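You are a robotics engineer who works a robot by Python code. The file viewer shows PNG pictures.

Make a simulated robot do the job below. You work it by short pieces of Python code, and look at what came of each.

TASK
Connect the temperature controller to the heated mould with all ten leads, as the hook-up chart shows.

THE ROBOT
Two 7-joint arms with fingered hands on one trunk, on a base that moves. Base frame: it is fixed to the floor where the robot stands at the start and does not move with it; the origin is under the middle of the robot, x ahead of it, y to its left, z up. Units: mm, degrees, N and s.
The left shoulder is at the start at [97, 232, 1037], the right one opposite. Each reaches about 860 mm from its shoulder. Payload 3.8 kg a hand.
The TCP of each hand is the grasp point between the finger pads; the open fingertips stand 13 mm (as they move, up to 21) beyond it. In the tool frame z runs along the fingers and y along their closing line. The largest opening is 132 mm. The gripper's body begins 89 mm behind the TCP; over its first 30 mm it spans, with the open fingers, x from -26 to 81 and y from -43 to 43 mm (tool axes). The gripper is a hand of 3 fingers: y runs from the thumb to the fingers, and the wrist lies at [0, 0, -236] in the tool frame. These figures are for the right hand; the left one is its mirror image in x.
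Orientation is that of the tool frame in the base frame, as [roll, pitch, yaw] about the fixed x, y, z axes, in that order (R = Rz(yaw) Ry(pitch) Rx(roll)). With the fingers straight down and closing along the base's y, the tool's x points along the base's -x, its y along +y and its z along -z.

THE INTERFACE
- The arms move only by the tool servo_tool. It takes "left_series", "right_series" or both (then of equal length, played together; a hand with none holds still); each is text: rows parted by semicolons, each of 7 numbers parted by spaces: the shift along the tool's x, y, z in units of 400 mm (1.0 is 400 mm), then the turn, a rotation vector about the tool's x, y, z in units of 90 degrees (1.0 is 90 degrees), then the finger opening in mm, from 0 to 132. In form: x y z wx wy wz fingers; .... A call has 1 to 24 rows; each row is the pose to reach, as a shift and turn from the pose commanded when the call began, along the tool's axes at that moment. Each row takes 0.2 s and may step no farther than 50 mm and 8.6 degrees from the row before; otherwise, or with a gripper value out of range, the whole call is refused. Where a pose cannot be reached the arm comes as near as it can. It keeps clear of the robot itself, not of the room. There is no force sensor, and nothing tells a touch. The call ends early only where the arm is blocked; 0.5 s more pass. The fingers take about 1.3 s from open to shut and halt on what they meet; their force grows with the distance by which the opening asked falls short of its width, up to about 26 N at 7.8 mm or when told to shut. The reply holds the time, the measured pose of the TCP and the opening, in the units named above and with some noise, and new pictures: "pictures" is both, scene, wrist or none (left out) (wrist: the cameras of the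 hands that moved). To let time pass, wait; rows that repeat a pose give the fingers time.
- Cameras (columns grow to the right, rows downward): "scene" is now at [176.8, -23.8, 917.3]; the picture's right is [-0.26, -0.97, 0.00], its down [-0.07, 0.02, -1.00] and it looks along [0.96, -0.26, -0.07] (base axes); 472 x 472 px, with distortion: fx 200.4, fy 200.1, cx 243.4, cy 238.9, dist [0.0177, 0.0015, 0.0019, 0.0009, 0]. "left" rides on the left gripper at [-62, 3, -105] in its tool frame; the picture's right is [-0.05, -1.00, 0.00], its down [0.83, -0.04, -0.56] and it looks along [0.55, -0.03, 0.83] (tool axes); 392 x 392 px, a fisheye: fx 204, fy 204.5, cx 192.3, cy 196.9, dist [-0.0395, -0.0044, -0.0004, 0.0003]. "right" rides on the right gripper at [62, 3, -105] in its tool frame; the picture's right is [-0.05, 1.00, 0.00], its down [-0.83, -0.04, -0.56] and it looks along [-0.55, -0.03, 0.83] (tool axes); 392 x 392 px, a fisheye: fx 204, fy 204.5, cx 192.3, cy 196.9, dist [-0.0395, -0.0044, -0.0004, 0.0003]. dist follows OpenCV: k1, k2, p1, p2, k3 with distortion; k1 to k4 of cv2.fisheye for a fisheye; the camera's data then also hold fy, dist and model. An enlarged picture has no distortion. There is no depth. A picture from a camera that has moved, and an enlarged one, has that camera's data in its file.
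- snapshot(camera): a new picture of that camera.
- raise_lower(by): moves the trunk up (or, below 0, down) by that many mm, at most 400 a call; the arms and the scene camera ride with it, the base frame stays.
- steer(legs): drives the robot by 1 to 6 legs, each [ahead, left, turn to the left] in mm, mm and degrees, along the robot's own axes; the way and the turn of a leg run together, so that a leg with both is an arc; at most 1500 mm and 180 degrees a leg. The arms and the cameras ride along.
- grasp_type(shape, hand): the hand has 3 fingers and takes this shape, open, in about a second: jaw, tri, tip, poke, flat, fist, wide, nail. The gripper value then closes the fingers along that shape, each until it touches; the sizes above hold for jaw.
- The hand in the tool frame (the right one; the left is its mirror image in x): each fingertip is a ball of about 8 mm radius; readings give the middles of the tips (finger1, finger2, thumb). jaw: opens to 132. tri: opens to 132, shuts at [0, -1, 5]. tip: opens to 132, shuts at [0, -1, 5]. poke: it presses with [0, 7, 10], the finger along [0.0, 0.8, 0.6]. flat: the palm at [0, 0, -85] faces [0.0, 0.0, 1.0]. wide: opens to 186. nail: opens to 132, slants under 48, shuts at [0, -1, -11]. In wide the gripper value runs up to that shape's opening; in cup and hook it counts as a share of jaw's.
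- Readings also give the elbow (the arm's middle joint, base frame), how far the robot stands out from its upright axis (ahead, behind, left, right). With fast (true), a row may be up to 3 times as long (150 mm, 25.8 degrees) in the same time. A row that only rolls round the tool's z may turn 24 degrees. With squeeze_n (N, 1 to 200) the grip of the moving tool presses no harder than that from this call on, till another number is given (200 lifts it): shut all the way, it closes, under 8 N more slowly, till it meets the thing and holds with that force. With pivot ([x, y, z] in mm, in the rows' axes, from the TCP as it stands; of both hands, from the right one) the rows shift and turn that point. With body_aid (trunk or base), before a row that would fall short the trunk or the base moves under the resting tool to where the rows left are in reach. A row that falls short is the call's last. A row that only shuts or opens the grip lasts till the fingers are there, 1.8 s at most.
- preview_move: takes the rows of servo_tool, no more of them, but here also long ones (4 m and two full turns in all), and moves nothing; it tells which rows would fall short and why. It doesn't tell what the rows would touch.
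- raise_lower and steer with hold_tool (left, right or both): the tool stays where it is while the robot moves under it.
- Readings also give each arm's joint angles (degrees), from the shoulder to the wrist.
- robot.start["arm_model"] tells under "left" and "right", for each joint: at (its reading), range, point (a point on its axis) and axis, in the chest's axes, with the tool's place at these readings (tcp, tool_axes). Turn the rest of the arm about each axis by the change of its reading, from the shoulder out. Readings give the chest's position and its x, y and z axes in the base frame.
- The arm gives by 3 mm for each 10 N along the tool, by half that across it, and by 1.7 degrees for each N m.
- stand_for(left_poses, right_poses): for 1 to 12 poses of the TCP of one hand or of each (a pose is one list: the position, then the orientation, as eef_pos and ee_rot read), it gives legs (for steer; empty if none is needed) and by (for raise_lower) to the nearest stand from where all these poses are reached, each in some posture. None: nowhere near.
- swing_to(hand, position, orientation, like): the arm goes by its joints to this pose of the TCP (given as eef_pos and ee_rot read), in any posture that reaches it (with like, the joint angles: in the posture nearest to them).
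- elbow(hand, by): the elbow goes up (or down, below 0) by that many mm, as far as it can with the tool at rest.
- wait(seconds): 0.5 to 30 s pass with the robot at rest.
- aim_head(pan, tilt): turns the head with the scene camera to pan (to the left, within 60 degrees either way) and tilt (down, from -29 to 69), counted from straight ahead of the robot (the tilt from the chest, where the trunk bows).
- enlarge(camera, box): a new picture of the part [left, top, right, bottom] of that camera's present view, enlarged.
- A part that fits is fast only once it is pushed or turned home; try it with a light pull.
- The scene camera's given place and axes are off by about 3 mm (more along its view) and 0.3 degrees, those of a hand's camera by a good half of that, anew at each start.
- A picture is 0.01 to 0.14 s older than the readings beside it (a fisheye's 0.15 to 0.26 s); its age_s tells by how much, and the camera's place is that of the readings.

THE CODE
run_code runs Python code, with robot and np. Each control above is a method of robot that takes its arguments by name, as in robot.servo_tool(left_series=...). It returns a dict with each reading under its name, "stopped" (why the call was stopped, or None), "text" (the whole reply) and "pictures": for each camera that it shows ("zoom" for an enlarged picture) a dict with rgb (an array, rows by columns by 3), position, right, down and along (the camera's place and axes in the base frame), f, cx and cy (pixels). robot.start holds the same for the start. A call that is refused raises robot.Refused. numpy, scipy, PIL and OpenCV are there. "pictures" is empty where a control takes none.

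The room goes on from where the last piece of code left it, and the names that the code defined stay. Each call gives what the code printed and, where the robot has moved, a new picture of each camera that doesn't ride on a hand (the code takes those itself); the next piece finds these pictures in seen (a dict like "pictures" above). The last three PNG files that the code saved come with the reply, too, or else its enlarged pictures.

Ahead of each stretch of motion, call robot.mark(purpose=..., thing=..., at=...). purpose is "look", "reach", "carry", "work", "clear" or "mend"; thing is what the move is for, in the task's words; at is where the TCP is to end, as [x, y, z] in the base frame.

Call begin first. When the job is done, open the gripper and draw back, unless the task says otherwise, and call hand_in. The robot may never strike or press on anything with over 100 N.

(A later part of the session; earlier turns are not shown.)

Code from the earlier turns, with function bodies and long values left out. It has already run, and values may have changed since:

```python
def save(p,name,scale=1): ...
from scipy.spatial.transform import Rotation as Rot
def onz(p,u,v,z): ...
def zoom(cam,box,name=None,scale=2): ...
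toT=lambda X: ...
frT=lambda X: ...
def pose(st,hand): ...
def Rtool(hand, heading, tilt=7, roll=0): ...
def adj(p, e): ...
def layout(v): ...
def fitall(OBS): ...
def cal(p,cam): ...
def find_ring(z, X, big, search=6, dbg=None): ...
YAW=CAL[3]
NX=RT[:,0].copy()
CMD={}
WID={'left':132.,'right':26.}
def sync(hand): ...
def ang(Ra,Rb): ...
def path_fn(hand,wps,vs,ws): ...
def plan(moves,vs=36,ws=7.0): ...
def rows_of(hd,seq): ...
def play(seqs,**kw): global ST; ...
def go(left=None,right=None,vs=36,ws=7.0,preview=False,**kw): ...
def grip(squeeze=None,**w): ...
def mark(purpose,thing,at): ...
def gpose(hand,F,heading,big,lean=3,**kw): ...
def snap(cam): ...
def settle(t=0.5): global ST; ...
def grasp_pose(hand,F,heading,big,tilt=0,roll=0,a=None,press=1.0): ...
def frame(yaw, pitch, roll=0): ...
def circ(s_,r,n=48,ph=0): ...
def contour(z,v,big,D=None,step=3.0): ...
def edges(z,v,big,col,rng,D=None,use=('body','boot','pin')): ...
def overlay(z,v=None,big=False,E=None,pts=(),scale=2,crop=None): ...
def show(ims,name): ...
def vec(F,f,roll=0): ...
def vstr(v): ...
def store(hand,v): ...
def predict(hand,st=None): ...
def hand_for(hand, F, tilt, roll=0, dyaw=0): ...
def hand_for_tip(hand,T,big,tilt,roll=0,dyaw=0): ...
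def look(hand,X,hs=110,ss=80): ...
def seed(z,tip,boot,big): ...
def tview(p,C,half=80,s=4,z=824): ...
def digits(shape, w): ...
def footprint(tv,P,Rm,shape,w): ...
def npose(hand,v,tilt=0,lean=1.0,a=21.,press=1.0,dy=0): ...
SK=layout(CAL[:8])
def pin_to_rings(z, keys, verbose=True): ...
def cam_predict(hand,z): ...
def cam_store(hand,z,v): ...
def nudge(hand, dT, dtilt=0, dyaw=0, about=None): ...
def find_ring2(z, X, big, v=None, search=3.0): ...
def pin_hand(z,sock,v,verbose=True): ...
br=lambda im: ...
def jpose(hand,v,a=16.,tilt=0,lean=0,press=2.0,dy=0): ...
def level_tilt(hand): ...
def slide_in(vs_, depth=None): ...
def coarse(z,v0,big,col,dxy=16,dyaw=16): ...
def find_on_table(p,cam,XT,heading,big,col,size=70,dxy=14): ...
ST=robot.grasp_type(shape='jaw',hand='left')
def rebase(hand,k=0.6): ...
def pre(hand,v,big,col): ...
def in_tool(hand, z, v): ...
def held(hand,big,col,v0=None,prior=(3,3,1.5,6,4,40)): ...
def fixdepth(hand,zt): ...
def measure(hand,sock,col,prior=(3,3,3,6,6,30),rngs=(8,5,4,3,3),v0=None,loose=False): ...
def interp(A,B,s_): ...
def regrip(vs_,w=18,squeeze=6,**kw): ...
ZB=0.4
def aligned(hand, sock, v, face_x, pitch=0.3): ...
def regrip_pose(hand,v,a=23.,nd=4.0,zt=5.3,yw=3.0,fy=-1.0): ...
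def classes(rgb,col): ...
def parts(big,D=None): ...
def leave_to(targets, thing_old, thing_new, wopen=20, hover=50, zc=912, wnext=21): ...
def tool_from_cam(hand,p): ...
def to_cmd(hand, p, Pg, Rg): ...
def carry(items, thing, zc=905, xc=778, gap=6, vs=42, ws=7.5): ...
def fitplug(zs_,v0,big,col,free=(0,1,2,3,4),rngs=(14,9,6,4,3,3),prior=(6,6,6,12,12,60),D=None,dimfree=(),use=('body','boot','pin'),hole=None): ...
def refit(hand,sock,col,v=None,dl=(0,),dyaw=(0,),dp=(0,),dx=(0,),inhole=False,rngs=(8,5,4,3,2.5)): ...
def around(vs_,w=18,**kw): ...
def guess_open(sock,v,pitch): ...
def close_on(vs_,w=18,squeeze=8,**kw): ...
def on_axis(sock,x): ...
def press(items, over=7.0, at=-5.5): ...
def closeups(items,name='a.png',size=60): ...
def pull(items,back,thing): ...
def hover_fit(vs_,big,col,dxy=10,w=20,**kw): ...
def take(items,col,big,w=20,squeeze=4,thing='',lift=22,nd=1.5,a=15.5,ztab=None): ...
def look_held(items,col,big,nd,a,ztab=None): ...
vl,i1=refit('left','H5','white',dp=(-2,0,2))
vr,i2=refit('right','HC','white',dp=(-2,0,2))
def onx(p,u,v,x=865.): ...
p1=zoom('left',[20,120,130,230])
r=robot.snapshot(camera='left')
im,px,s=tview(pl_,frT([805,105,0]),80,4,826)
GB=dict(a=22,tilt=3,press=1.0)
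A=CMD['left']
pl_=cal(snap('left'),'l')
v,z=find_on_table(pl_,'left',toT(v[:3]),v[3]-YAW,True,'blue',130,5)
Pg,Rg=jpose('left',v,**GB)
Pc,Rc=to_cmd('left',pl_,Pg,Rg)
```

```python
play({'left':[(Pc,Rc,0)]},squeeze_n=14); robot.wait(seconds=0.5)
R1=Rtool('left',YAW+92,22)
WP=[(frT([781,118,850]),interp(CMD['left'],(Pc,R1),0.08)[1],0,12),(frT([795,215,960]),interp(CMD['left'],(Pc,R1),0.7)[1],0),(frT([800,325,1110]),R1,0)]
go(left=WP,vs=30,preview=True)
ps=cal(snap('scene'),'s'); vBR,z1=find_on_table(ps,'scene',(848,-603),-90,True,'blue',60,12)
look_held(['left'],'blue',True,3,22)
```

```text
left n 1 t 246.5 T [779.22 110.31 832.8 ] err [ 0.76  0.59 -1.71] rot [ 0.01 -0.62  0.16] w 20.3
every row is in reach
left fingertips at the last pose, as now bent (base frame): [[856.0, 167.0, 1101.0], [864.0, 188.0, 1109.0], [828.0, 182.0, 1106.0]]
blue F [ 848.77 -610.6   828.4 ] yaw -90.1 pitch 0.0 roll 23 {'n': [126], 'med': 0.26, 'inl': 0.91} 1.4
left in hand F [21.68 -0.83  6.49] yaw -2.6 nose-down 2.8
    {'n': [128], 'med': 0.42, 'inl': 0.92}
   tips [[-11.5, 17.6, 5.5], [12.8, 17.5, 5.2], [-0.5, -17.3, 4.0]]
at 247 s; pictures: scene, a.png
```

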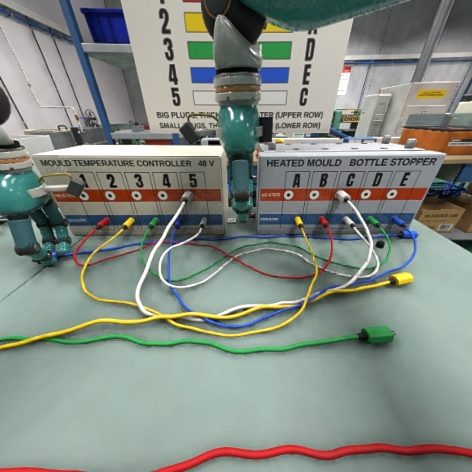

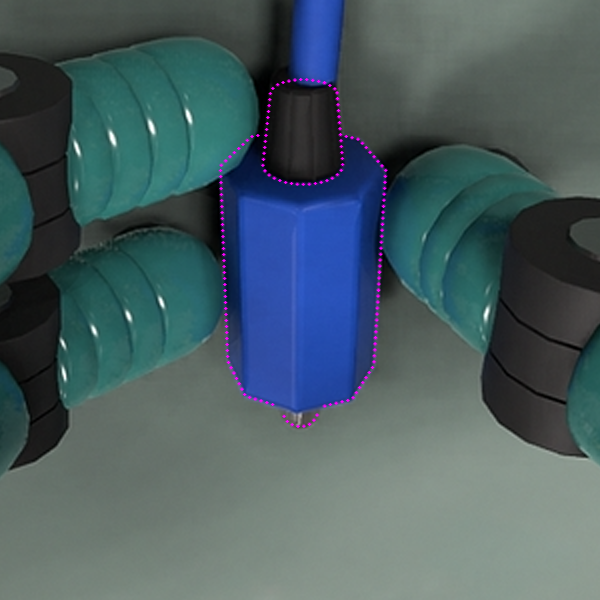

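```python
settle()
if ST['left_width']<15:
    mark('carry','thick blue lead, draw it out from under the sensor leads',WP[-1][0])
    go(left=WP,vs=30); settle()
    look_held(['left'],'blue',True,3,22)
ps=cal(snap('scene'),'s'); save(ps,'b.png',2)
save(cal(snap('right'),'r'),'c.png',2)
```

```text
left T [779.18 110.51 834.2 ] err [ 0.72  0.78 -0.31] rot [ 0.04 -0.4   0.07] w 14.3 [[-11.6, 10.1, 3.9], [11.7, 14.1, 5.9], [-0.7, -16.0, 3.5]]
  right T [ 795.44 -237.16  913.7 ] err [ 0.44  0.84 -1.3 ] rot [-0.1   0.   -0.03] w 26.0 [[11.3, 21.5, 4.9], [-12.5, 21.1, 4.8], [0.0, -22.3, 3.5]]
left n 13 t 250.9 T [ 802.18  325.15 1109.1 ] err [ 2.18  0.15 -0.9 ] rot [-0.1  -0.1  -0.27] w 13.7
  left T [ 802.03  325.43 1108.9 ] err [ 2.03  0.43 -1.1 ] rot [ 0.1   0.   -0.13] w 13.7 [[-11.2, 10.0, 4.9], [12.2, 13.3, 3.9], [-0.5, -14.8, 3.0]]
  right T [ 795.62 -237.03  914.1 ] err [ 0.62  0.97 -0.9 ] rot [-0.1   0.   -0.03] w 26.0 [[11.3, 21.5, 4.9], [-12.5, 21.1, 4.8], [0.0, -22.3, 3.5]]
left in hand F [22.12 -0.47  6.07] yaw -1.9 nose-down 2.0
    {'n': [106], 'med': 0.12, 'inl': 0.92}
   tips [[-11.2, 10.0, 4.9], [12.2, 13.3, 3.9], [-0.5, -14.8, 3.0]]
at 251 s; pictures: scene, a.png, b.png, c.png
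```

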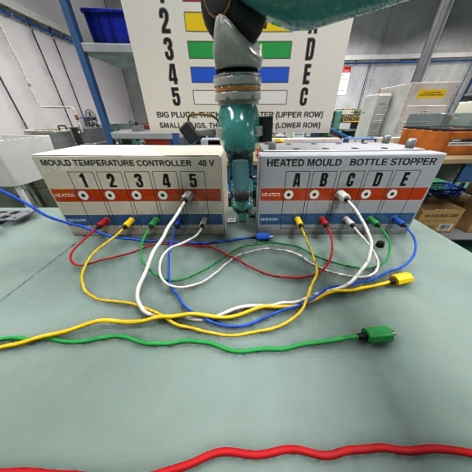

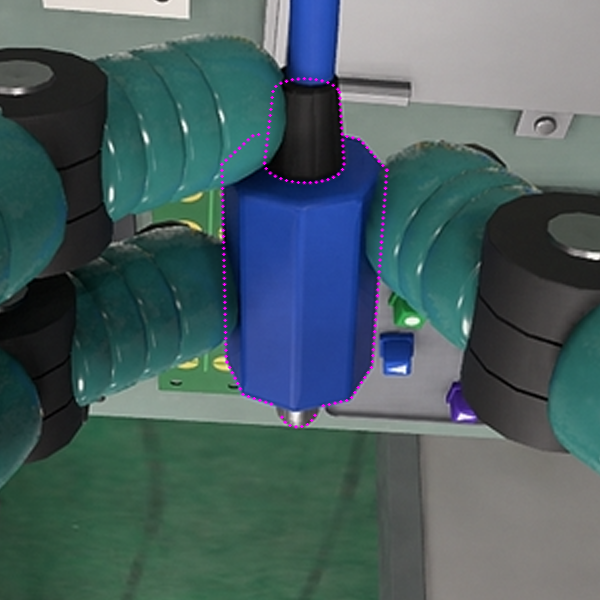

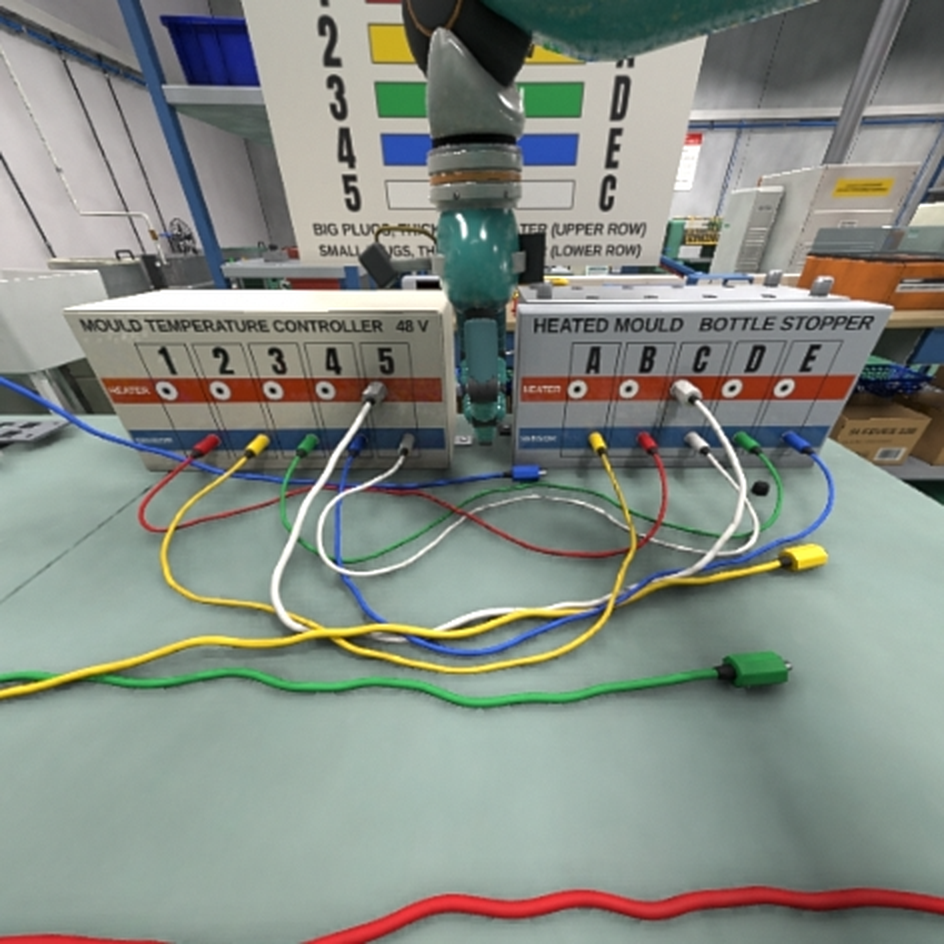

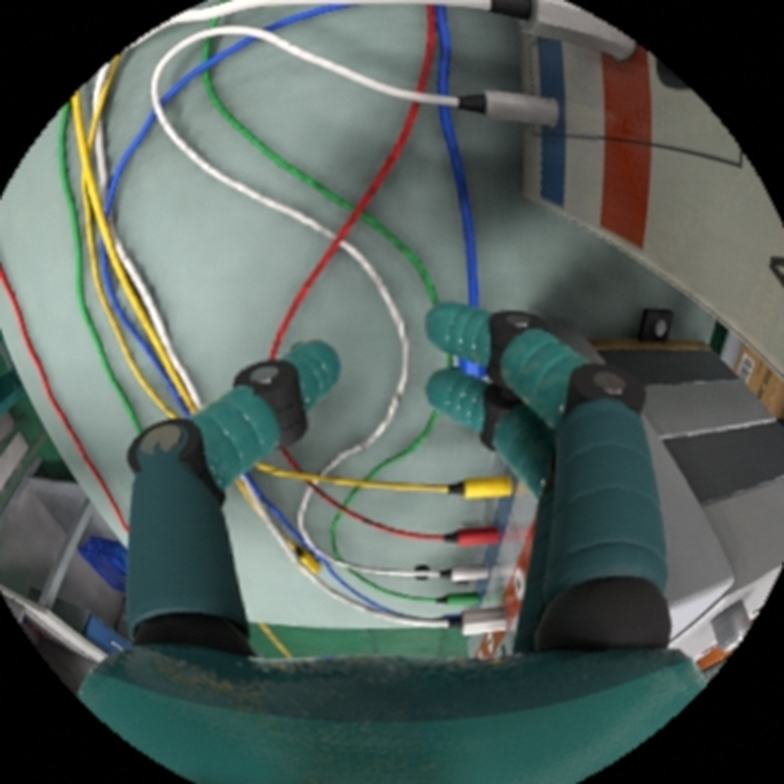

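```python
vBR,z1=find_on_table(ps,'scene',(848,-305),-86,True,'blue',60,14)
zb=cal(zoom('scene',[170,90,290,210]),'s'); save(zb,'a.png',2); save(z1,'b.png',2)
P,Rm=pose(ST,'right')
for nm,(u,v) in {'tl':(521,234),'tr':(545,234),'br':(543,283),'cam':(378,265)}.items():
    for x in (780,795,810): print(nm,x,(frT(onx(ps,u/2,v/2,x))-P)@Rm)
```

```text
blue F [ 844.69 -294.85  828.4 ] yaw -61.1 pitch 0.0 roll 19 {'n': [51], 'med': 1.29, 'inl': 0.49} 1.46
tl 780 [ -28.67  -15.6  -135.43]
tl 795 [ -29.92   -0.6  -135.17]
tl 810 [ -31.16   14.4  -134.91]
tr 780 [ -44.29  -15.6  -134.81]
tr 795 [ -46.3    -0.6  -134.52]
tr 810 [ -48.31   14.41 -134.23]
br 780 [ -44.16  -15.6  -106.06]
br 795 [ -46.16   -0.6  -104.36]
br 810 [ -48.17   14.41 -102.66]
cam 780 [  67.34  -15.65 -121.23]
cam 795 [  70.8    -0.65 -120.28]
cam 810 [  74.26   14.34 -119.32]
at 251 s; pictures: a.png, b.png
```

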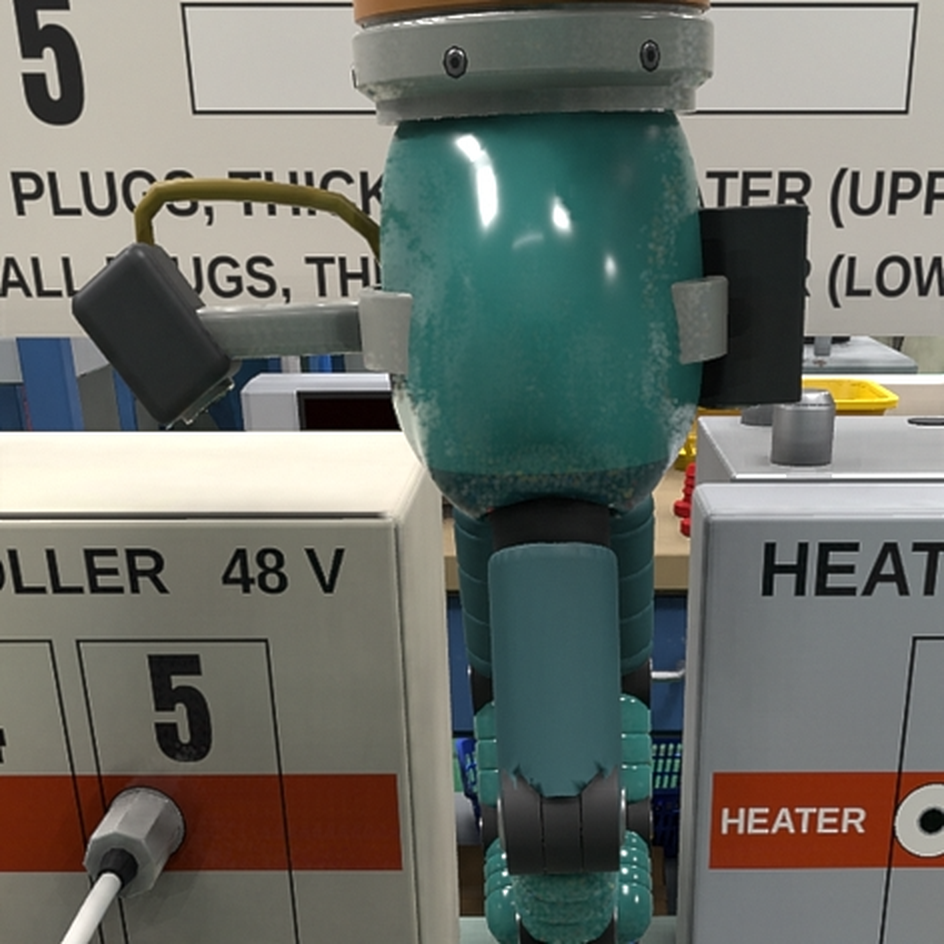

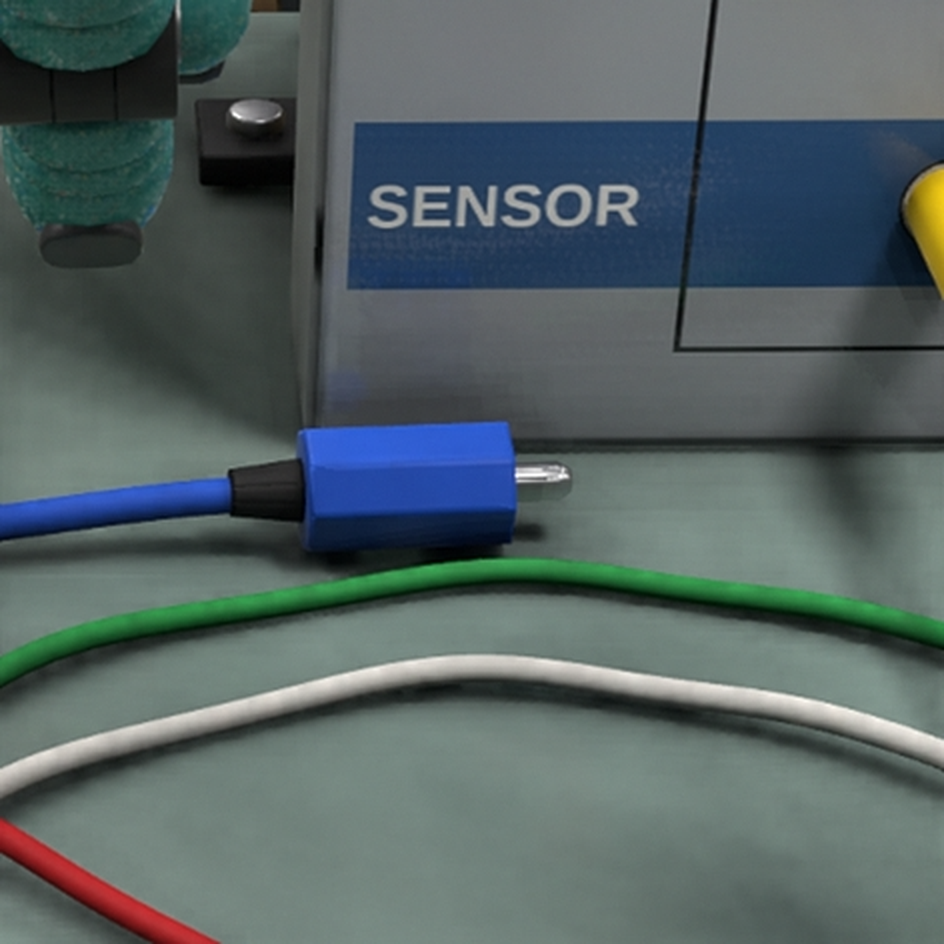

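```python
a=onz(z1,513/2,482/2,828.4); b=onz(z1,303/2,490/2,828.4); print(toT(a),toT(b))
v0=np.r_[a,YAW-86,0,22.5]; vBR,info,E=fitplug([z1],v0,True,'blue',free=(0,1,3),rngs=(10,6,4,3)); print(vstr(vBR),info)
for u,v in ((0,668),(100,632),(300,600),(520,570)): print('green',toT(onz(z1,u/2,v/2,821.8)))
print(toT(onz(ps,400/2,483/2,823)),toT(onz(ps,450/2,482/2,823)),toT(onz(ps,480/2,479/2,823)))
```

```text
[ 843.69 -295.93  828.4 ] [ 841.94 -266.83  828.4 ]
F [ 843.43 -294.82  828.4 ] yaw -87.4 pitch 0.0 roll 12 {'n': [135], 'med': 0.29, 'inl': 0.9}
green [ 809.14 -225.61  821.8 ]
green [ 817.28 -238.66  821.8 ]
green [ 824.58 -265.5   821.8 ]
green [ 831.58 -295.85  821.8 ]
[ 834.38 -146.45  823.  ] [ 835.66 -199.67  823.  ] [ 841.29 -231.8   823.  ]
at 251 s; pictures: none, as the robot has not moved
```

```python
vt=np.r_[frT([840,-253,828.4]),YAW-88,0,22.5]
GR=dict(a=22,tilt=2,press=1.0,dy=-2.5)
Pg,Rg=jpose('right',vt,**GR); print(toT(Pg))
mark('reach','right plug of the thick blue lead',Pg)
go(left=[(*nudge('left',[0,36,9]),0,14)],right=[(frT([826,-233,900]),Rg,28,20),(Pg+[0,0,42],Rg,28,20)]); settle()
ps=cal(snap('scene'),'s')
H=hover_fit({'right':vt},True,'blue',12,28,**GR)
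save(cal(snap('right'),'r'),'b.png',2)
```

```text
[ 841.72 -230.65  833.91]
left n 4 t 252.7 T [ 799.49  361.86 1121.  ] err [-0.51  0.86  2.  ] rot [ 0.1   0.   -0.13] w 13.7
right n 4 t 252.7 T [ 841.23 -231.3   876.4 ] err [-0.49 -0.66  0.49] rot [ 0.1   0.1  -0.03] w 27.4
  left T [ 799.57  361.98 1120.8 ] err [-0.43  0.98  1.8 ] rot [ 0.1   0.   -0.13] w 13.7 [[-11.2, 10.0, 4.9], [12.2, 13.3, 3.9], [-0.5, -14.8, 3.0]]
  right T [ 841.05 -231.44  876.3 ] err [-0.67 -0.79  0.39] rot [ 0.1   0.1  -0.03] w 27.4 [[12.0, 21.8, 4.8], [-12.3, 22.8, 5.4], [0.5, -22.4, 3.9]]
blue F [ 842.08 -256.69  828.4 ] yaw -88.4 pitch 0.0 roll 30 {'n': [128], 'med': 0.17, 'inl': 0.91} 1.69
at 253 s; pictures: scene, a.png, b.png
```

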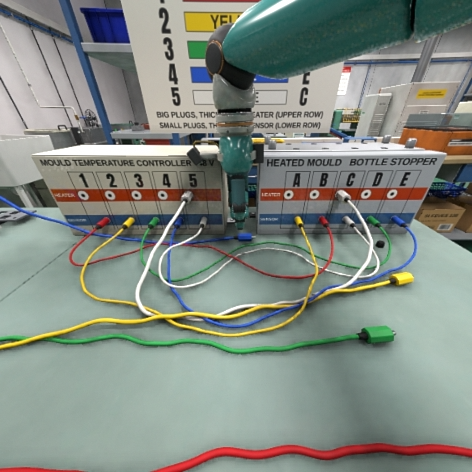

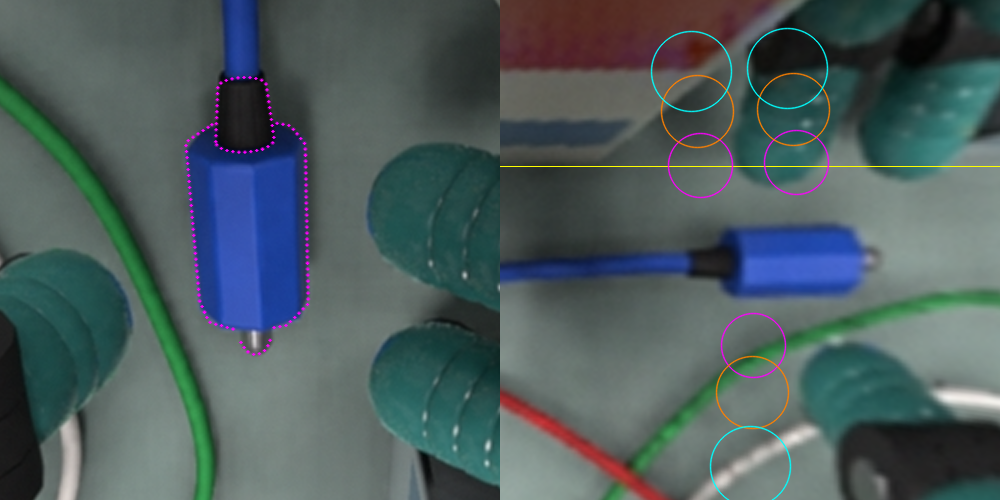

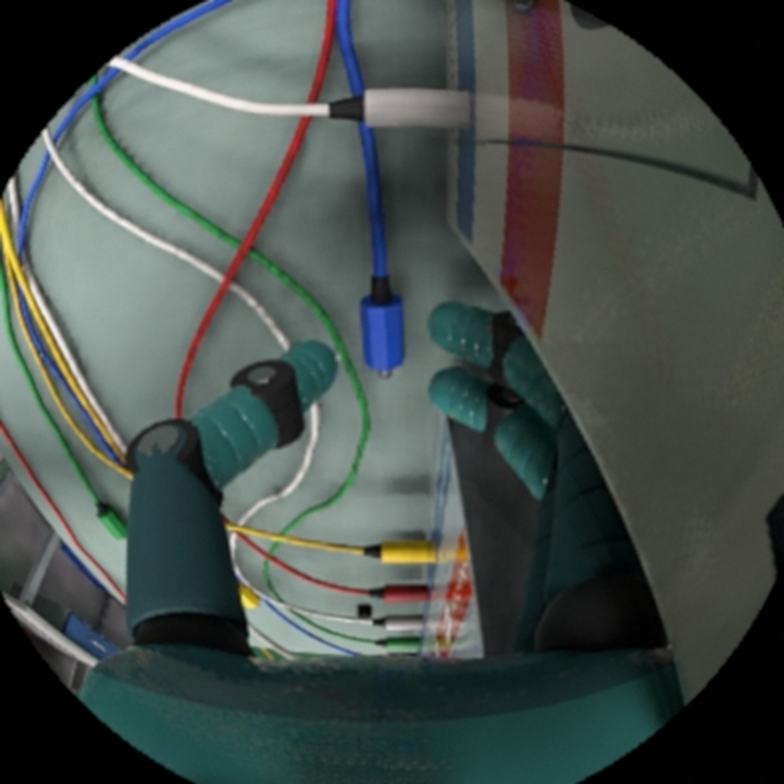

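```python
GR=dict(a=22,tilt=2,press=1.0,dy=-3.0)
p,_,v=H['right']; Pc,Rc=to_cmd('right',p,*jpose('right',v,**GR))
go(right=[(Pc+[0,0,17],Rc,26,13),(Pc,Rc,26,8)],squeeze_n=12)
play({'right':[(Pc-NX*1.2,Rc,0)]}); robot.wait(seconds=0.8)
mark('carry','plugs of the thick blue lead',Pc+[0,0,22])
go(right=[(*nudge('right',[-4,0,22]),0,8)])
look_held(['right'],'blue',True,2,22)
```

```text
right n 5 t 254.6 T [ 845.22 -232.    835.3 ] err [0.33 1.28 1.96] rot [ 0.2   0.11 -0.23] w 26.1
right n 1 t 255.2 T [ 843.77 -233.59  835.2 ] err [ 0.09 -0.3   1.86] rot [ 0.2   0.11 -0.23] w 14.4
right n 3 t 257.2 T [ 841.53 -232.98  857.2 ] err [1.84 0.31 1.86] rot [ 0.1   0.1  -0.23] w 13.7
right in hand F [-22.93  -0.92   7.67] yaw -5.3 nose-down 1.9
    {'n': [109], 'med': 0.22, 'inl': 0.9}
   tips [[12.2, 10.7, 4.4], [-11.3, 13.2, 5.4], [0.1, -14.8, 3.1]]
at 257 s; pictures: scene, a.png
```

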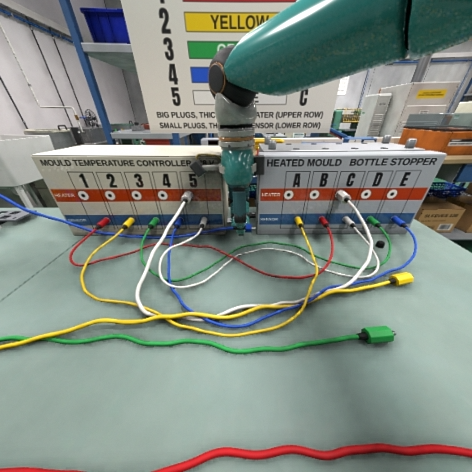

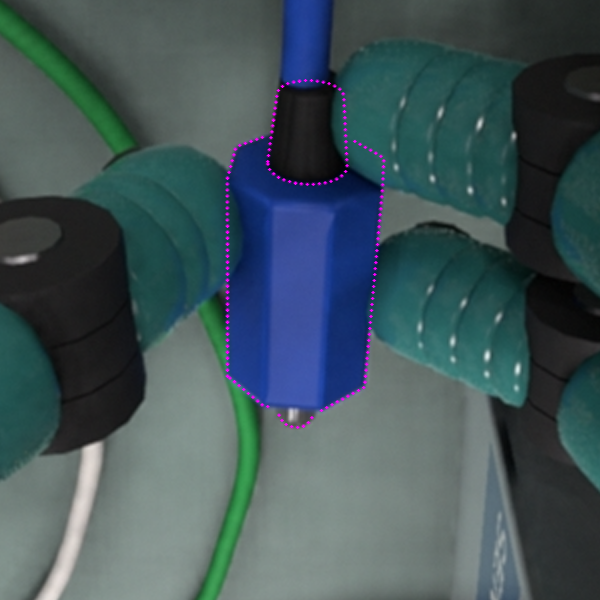

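```python
from scipy.interpolate import PchipInterpolator as PCH
def co(stages,**kw):
    # stages: list of (rows,{hand:(P,R)}) on one shared clock
    tt=np.r_[0,np.cumsum([s_[0] for s_ in stages])]; n=int(tt[-1]); seqs={}
    for hd in stages[0][1]:
        P0,R0=CMD[hd]; Y=[np.r_[P0,0,0,0]]+[np.r_[s_[1][hd][0],Rot.from_matrix(s_[1][hd][1]@R0.T).as_rotvec()] for s_ in stages]
        fn=PCH(tt,np.array(Y)); seqs[hd]=[]; prev=(P0,R0); mx=[0,0]
        for k in range(1,n+1):
            q=k/n; q=q-0.3*np.sin(2*np.pi*q)/(2*np.pi); y=fn(q*n); cur=(y[:3],Rot.from_rotvec(y[3:]).as_matrix()@R0)
            mx=[max(mx[0],np.linalg.norm(cur[0]-prev[0])),max(mx[1],ang(cur[1],prev[1]))]; prev=cur; seqs[hd].append((*cur,WID[hd]))
        print(hd,'max step',np.round(mx,1)); assert mx[0]<49 and mx[1]<8.5
    return play(seqs,**kw)
PR,RRf=hand_for_tip('right',SK['HE']-NX*7+[0,0,ZB],True,3); PL,RLf=hand_for_tip('left',SK['H4']-NX*7+[0,0,ZB],True,3)
print(toT(PR),toT(PL))
Lp=lambda p,h,t:(frT(p),Rtool('left',YAW+h,t)); Rp_=lambda p,h,t:(frT(p),Rtool('right',YAW+h,t))
mark('carry','plugs of the thick blue lead',PR)
co([(4,{'left':Lp([796,308,1072],90,19),'right':Rp_([792,-246,902],-84,2)}),
    (4,{'left':Lp([786,222,1002],84,13),'right':Rp_([768,-335,948],-62,2)}),
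    (4,{'left':Lp([768,128,935],70,7),'right':Rp_([768,-445,955],-38,3)}),
    (5,{'left':Lp([752,25,920],42,3),'right':Rp_([788,-520,940],-14,3)})])
settle()
ps=cal(snap('scene'),'s'); save(ps,'b.png',2)
save(zoom('scene',[40,170,240,330][:2]+[220,350]),'a.png',2)
```

```text
[ 826.74 -540.12  920.42] [825.91 -76.43 920.79]
left max step [40.3  5.2]
right max step [38.6  8.3]
left n 17 t 261.3 T [753.73  26.63 921.5 ] err [1.73 1.63 1.5 ] rot [-0.07 -0.07 -0.03] w 13.6
right n 17 t 261.3 T [ 787.8  -520.26  939.7 ] err [-0.2  -0.26 -0.3 ] rot [-0.02 -0.1  -0.33] w 13.7
  left T [753.74  27.14 921.5 ] err [1.74 2.14 1.5 ] rot [-0.01 -0.14  0.17] w 13.6 [[-11.2, 10.0, 4.9], [12.2, 13.3, 3.9], [-0.5, -14.8, 3.0]]
  right T [ 787.91 -520.34  940.  ] err [-0.09 -0.34  0.  ] rot [-0.05 -0.19 -0.43] w 13.7 [[12.2, 10.7, 4.4], [-11.3, 13.2, 5.4], [-0.7, -13.7, 3.1]]
at 262 s; pictures: scene, b.png, a.png
```

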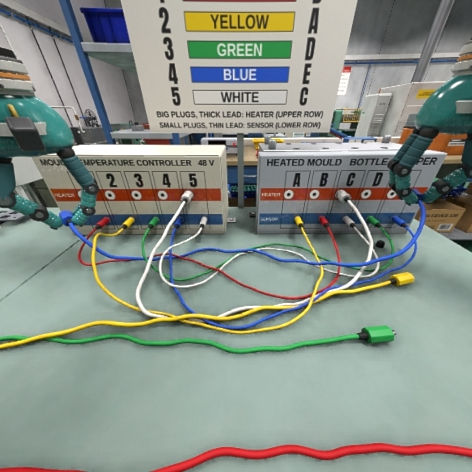

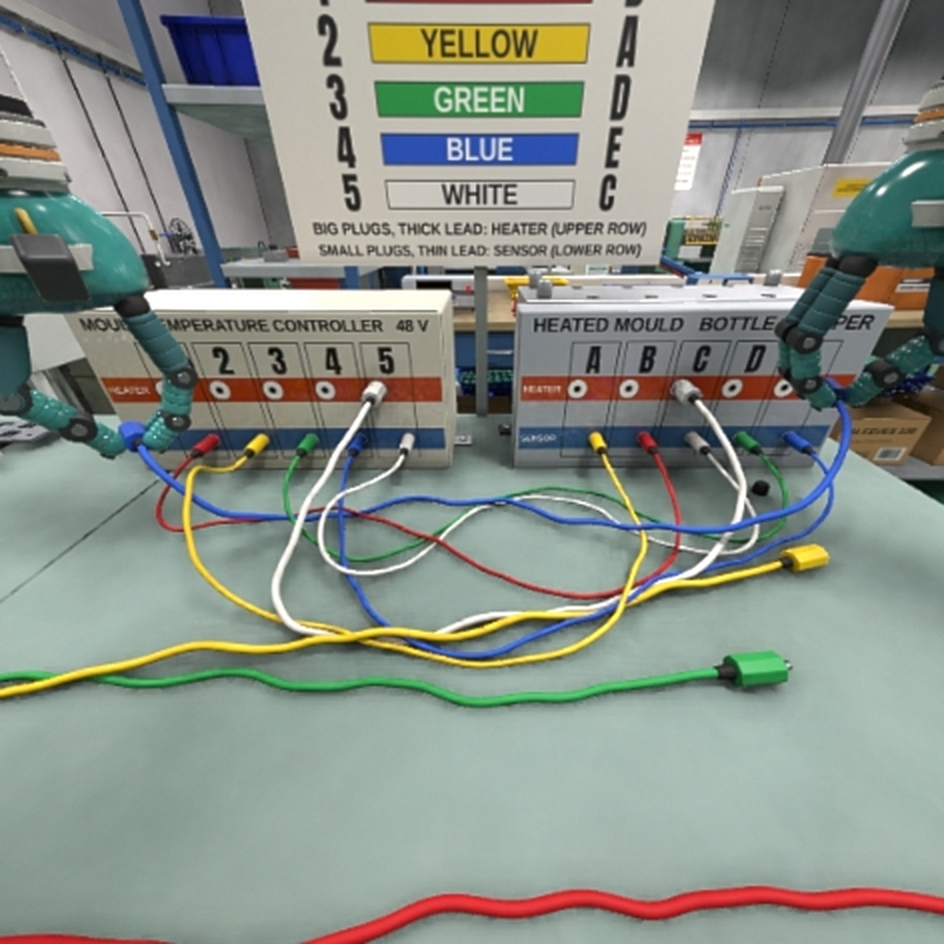

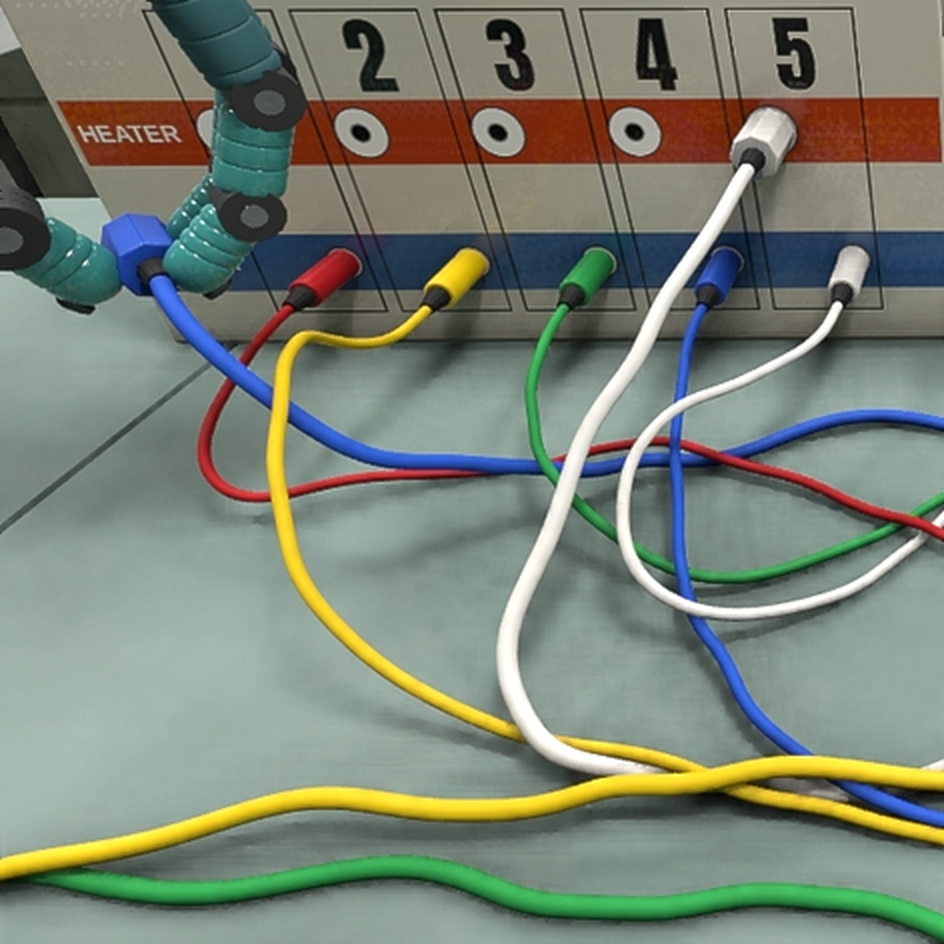

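```python
co([(5,{'left':Lp([782,-58,930],14,3),'right':Rp_([802,-535,929],-2,3)}),
    (2,{'left':(PL-NX*18+[0,0,3],interp(Lp([0,0,0],14,3),(PL,RLf),0.85)[1]),'right':(PR-NX*12+[0,0,3],interp(Rp_([0,0,0],-2,3),(PR,RRf),0.85)[1])}),
    (2,{'left':(PL,RLf),'right':(PR,RRf)})])
settle()
vl,i1=refit('left','H4','blue',dp=(-3,0,3))
vr,i2=refit('right','HE','blue',dp=(-3,0,3))
show(i1+i2,'a.png')
```

```text
left max step [21.9  9.6]
Traceback (most recent call last):
  File "code130", line 1, in <module>
    co([(5,{'left':Lp([782,-58,930],14,3),'right':Rp_([802,-535,929],-2,3)}),
    ~~^^^^^^^^^^^^^^^^^^^^^^^^^^^^^^^^^^^^^^^^^^^^^^^^^^^^^^^^^^^^^^^^^^^^^^^
  File "code129", line 11, in co
    print(hd,'max step',np.round(mx,1)); assert mx[0]<49 and mx[1]<8.5
                                                ^^^^^^^^^^^^^^^^^^^^^^
AssertionError
at 262 s; pictures: none, as the robot has not moved
```

```python
co([(6,{'left':Lp([782,-58,930],14,3),'right':Rp_([802,-535,929],-2,3)}),
    (3,{'left':(PL-NX*18+[0,0,3],interp(Lp([0,0,0],14,3),(PL,RLf),0.85)[1]),'right':(PR-NX*12+[0,0,3],interp(Rp_([0,0,0],-2,3),(PR,RRf),0.85)[1])}),
    (2,{'left':(PL,RLf),'right':(PR,RRf)})])
settle()
vl,i1=refit('left','H4','blue',dp=(-3,0,3))
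vr,i2=refit('right','HE','blue',dp=(-3,0,3))
show(i1+i2,'a.png')
```

```text
left max step [16.6  6.5]
right max step [5.9 3. ]
left n 11 t 264.5 T [825.14 -76.9  921.3 ] err [-0.77 -0.47  0.51] rot [-0.01 -0.2   0.03] w 13.6
right n 11 t 264.5 T [ 827.89 -540.74  921.3 ] err [ 1.15 -0.62  0.88] rot [ 0.05 -0.5  -0.19] w 13.7
  left T [825.06 -76.51 921.1 ] err [-0.84 -0.08  0.31] rot [0.   0.1  0.03] w 13.6 [[-11.2, 10.0, 4.9], [12.2, 13.3, 3.9], [-0.5, -14.8, 3.0]]
  right T [ 827.79 -540.76  921.1 ] err [ 1.05 -0.64  0.68] rot [ 0.05 -0.5  -0.19] w 13.7 [[12.2, 10.7, 4.4], [-11.3, 13.2, 5.4], [-0.7, -13.7, 3.1]]
   ring H4 [-0.61 -0.09] 0.93
left H4 face [-17.05   0.62  -0.03] tip [-7.75  0.56  0.02] yaw -0.4 pitch 0.3 roll 23 {'n': [92, 36], 'med': 0.25, 'inl': 0.95} [162, 158, 156]
left in hand F [22.21 -0.44  6.2 ] yaw -1.5 nose-down 2.6
   ring HE [-0.23  1.65] 0.79
right HE face [-14.8   -0.74   0.88] tip [-5.5  -0.76  0.95] yaw -0.1 pitch 0.4 roll 8 {'n': [104, 8], 'med': 0.33, 'inl': 0.92} [124, 123, 123]
right in hand F [-21.72  -0.56   6.27] yaw -5.2 nose-down 3.1
at 265 s; pictures: scene, a.png
```

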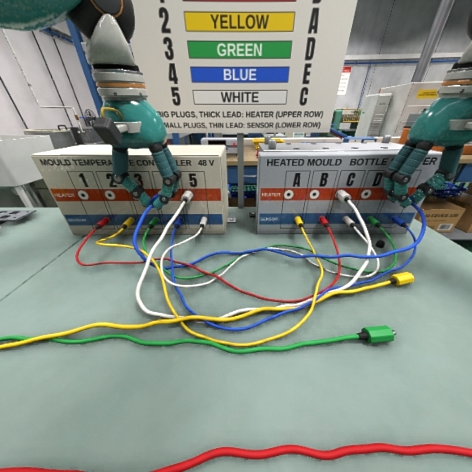

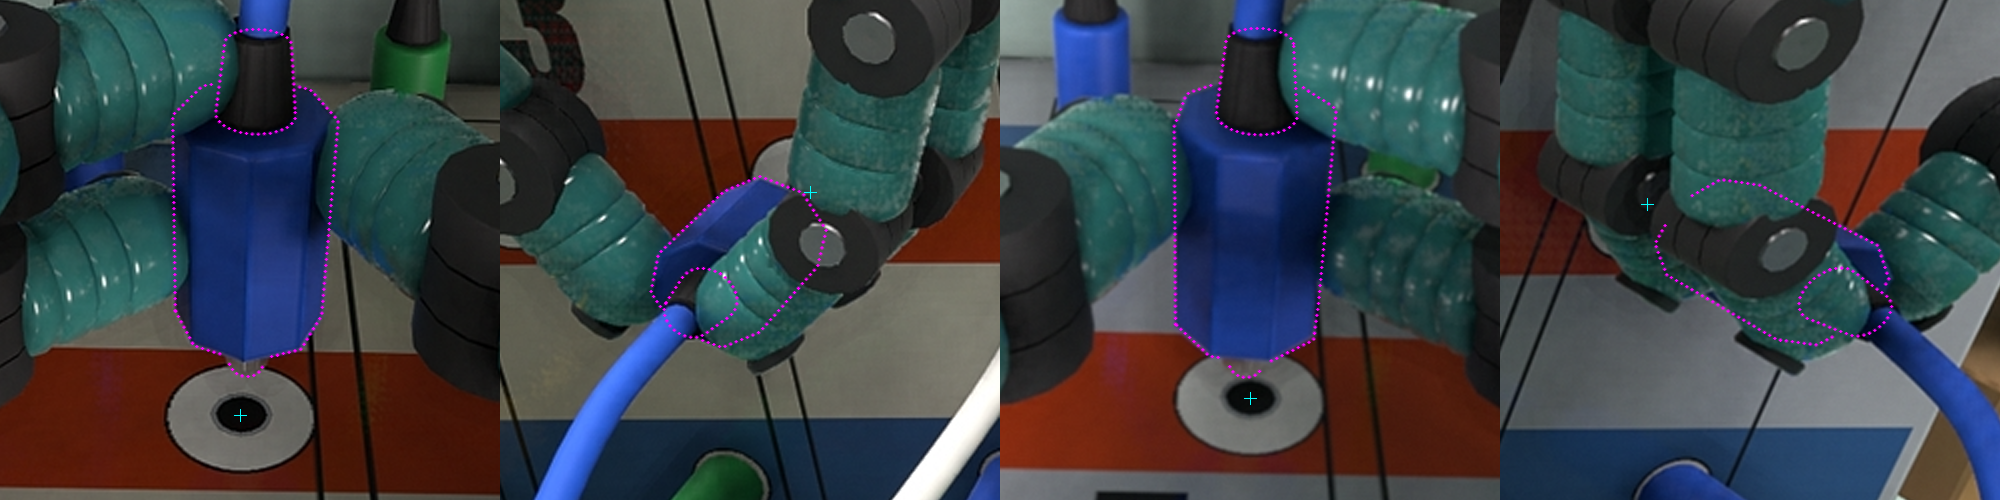

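```python
def feed(socks,vs_,col,thing):
    mark('work',thing,CMD['left'][0]+NX*11)
    go(**{hd:[(*aligned(hd,socks[hd],vs_[hd],-11.5),0,4),(*aligned(hd,socks[hd],vs_[hd],-5),0,3)] for hd in socks},ws=5); settle()
    ims=[]; out={}
    for hd in socks:
        out[hd],i=refit(hd,socks[hd],col,dp=(-2,0,2)); ims+=i
    show(ims,'a.png'); return out
V=feed({'left':'H4','right':'HE'},{'left':vl,'right':vr},'blue','plugs of the thick blue lead, into heater sockets 4 and E')
```

```text
left n 4 t 266.3 T [834.73 -77.7  920.2 ] err [-3.22 -0.51 -1.02] rot [0.01 0.29 0.06] w 13.6
right n 4 t 266.3 T [ 835.22 -539.72  919.9 ] err [-1.32 -0.31 -0.08] rot [-0.01 -0.01 -0.37] w 13.5
  left T [834.73 -77.7  920.1 ] err [-3.22 -0.51 -1.12] rot [0.01 0.19 0.06] w 13.6 [[-11.2, 10.0, 4.9], [12.2, 13.3, 3.9], [-0.5, -14.8, 3.0]]
  right T [ 835.21 -539.62  919.8 ] err [-1.34 -0.21 -0.18] rot [-0.01 -0.01 -0.37] w 13.5 [[12.2, 10.7, 4.4], [-11.3, 13.2, 5.4], [-0.7, -13.7, 3.1]]
   ring H4 [0.2  0.15] 0.64
left H4 face [-6.49  0.01 -0.03] tip [ 2.81  0.14 -0.05] yaw 0.8 pitch -0.1 roll 27 {'n': [89, 36], 'med': 0.25, 'inl': 0.94} [157, 156, 155]
left in hand F [21.23 -1.02  5.11] yaw -2.2 nose-down 2.9
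   ring HE [0.46 1.75] 0.65
right HE face [-8.01  0.23 -0.24] tip [ 1.29  0.29 -0.16] yaw 0.3 pitch 0.5 roll 5 {'n': [102, 11], 'med': 0.22, 'inl': 0.94} [148, 145, 133]
right in hand F [-22.19   0.03   6.57] yaw -4.6 nose-down 2.4
at 267 s; pictures: scene, a.png
```

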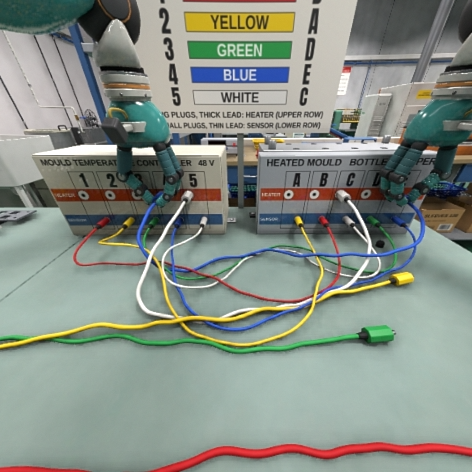

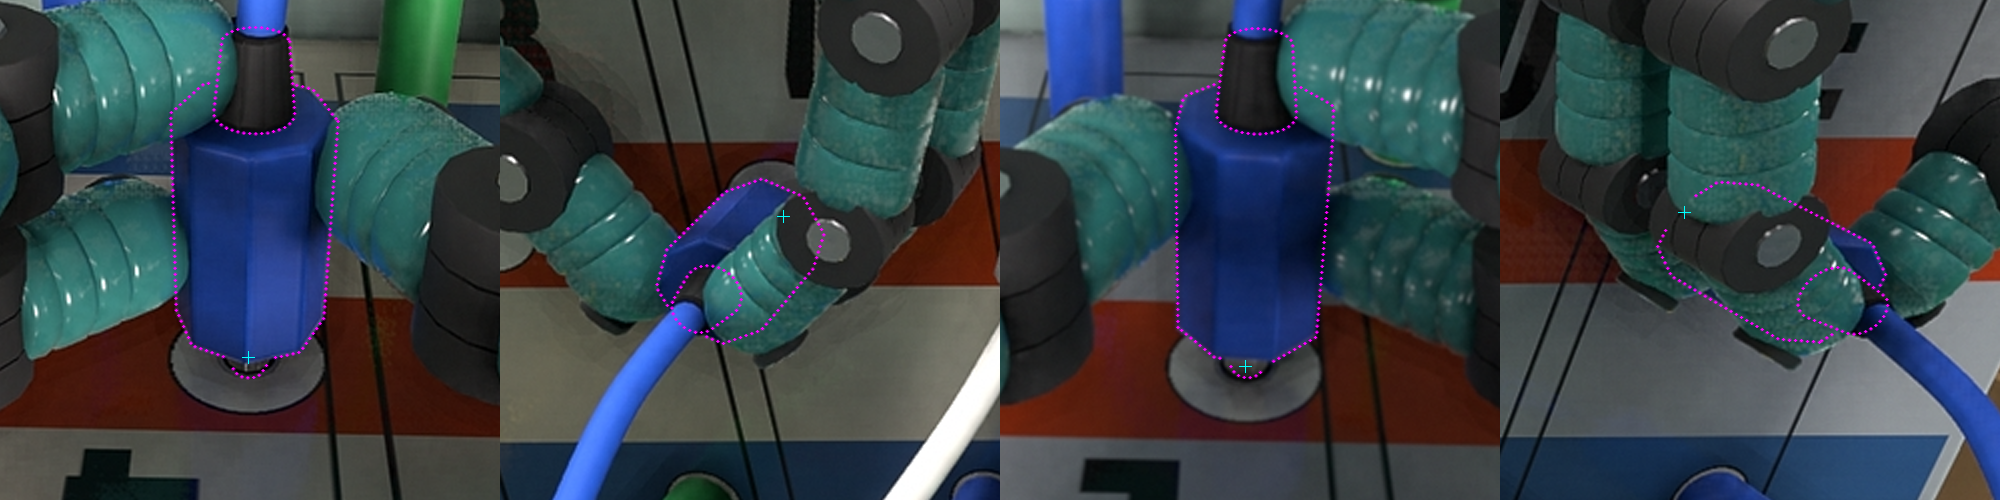

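```python
def press_to(xs,dz=-0.2):
    # xs: hand -> commanded x' at the end of the press
    mv={}
    for hd,x in xs.items():
        d=x-toT(CMD[hd][0])[0]; mv[hd]=[(*nudge(hd,[d-8.5,0,dz+0.3]),0,2.6),(*nudge(hd,[d,0,dz+0.9]),0,2.6)]
    go(**mv,squeeze_n=200); settle()
mark('work','plugs of the thick blue lead, press home',CMD['left'][0]+NX*6)
press_to({'left':850.6,'right':850.8})
closeups({'left':'H4','right':'HE'})
```

```text
left n 6 t 268.3 T [842.65 -77.08 921.4 ] err [-7.95  0.11 -0.52] rot [ 0.11  0.39 -0.13] w 12.9
right n 6 t 268.3 T [ 844.23 -539.51  920.  ] err [-6.57 -0.1  -0.68] rot [ 0.05  0.49 -0.37] w 13.3
  left T [842.77 -77.16 921.3 ] err [-7.83  0.03 -0.62] rot [ 0.11  0.39 -0.13] w 12.9 [[-12.2, 9.3, 5.6], [11.4, 13.2, 3.8], [-0.5, -14.4, 3.4]]
  right T [ 844.23 -539.51  920.  ] err [-6.57 -0.1  -0.68] rot [ 0.05  0.49 -0.37] w 13.4 [[12.2, 10.7, 4.4], [-11.3, 13.2, 5.4], [-0.1, -13.1, 3.3]]
at 269 s; pictures: scene, a.png
```

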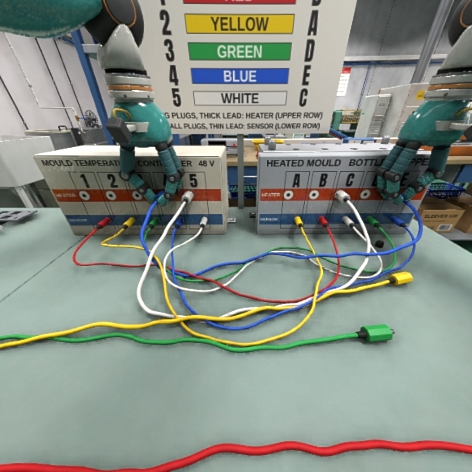

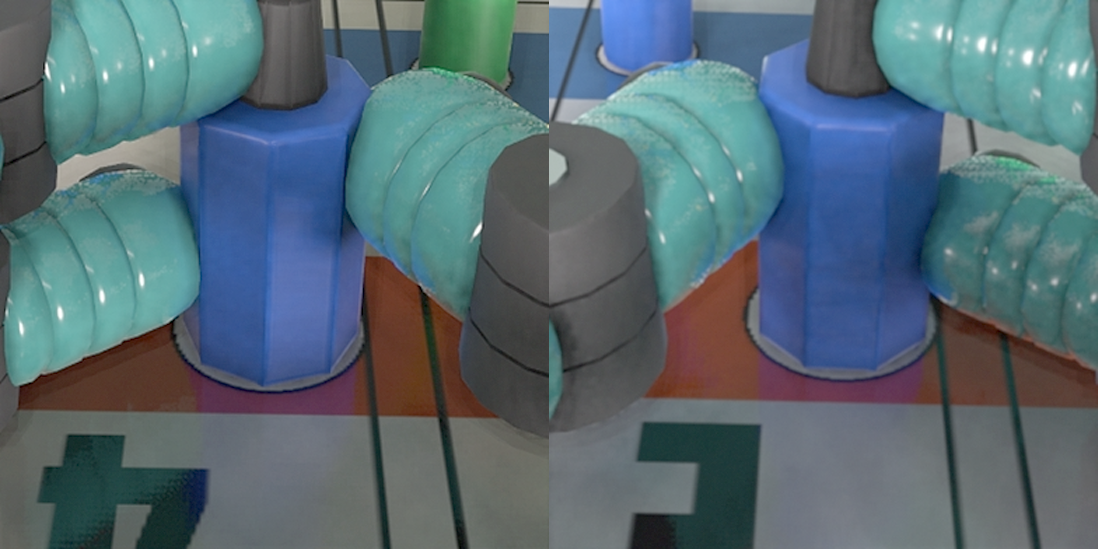

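```python
pull(['left','right'],10.3,'plugs of the thick blue lead')
closeups({'left':'H4','right':'HE'})
ps=cal(snap('scene'),'s'); save(ps,'b.png',2)
im,px,s=tview(pl_,frT([610,260,0]),130,3,828)
a=onz(ps,412,277,828.4); print(toT(a))
vYR,z1=find_on_table(ps,'scene',toT(a),-78,True,'yellow',70,8)
show([im,overlay(z1,vYR,True)],'c.png')
```

```text
left n 4 t 270.0 T [842.49 -78.43 919.9 ] err [ 2.19 -1.24 -1.32] rot [ 0.1  -0.11  0.07] w 12.4
right n 4 t 270.0 T [ 843.1  -539.41  920.8 ] err [2.6  0.   0.82] rot [ 0.11 -0.21 -0.37] w 12.2
  left T [842.19 -78.48 919.8 ] err [ 1.89 -1.29 -1.42] rot [ 0.1  -0.11  0.07] w 12.9 [[-11.9, 9.6, 5.6], [12.0, 14.8, 5.4], [0.3, -16.1, 4.3]]
  right T [ 843.   -539.43  920.7 ] err [ 2.5  -0.02  0.72] rot [ 0.11 -0.21 -0.37] w 12.7 [[12.2, 12.2, 5.3], [-11.7, 14.6, 5.9], [-0.1, -14.6, 3.6]]
[ 716.8  -509.66  828.4 ]
yellow F [ 715.56 -503.25  828.4 ] yaw -75.1 pitch 0.0 roll 27 {'n': [160], 'med': 0.25, 'inl': 0.97} 1.65
at 270 s; pictures: scene, a.png, b.png, c.png
```

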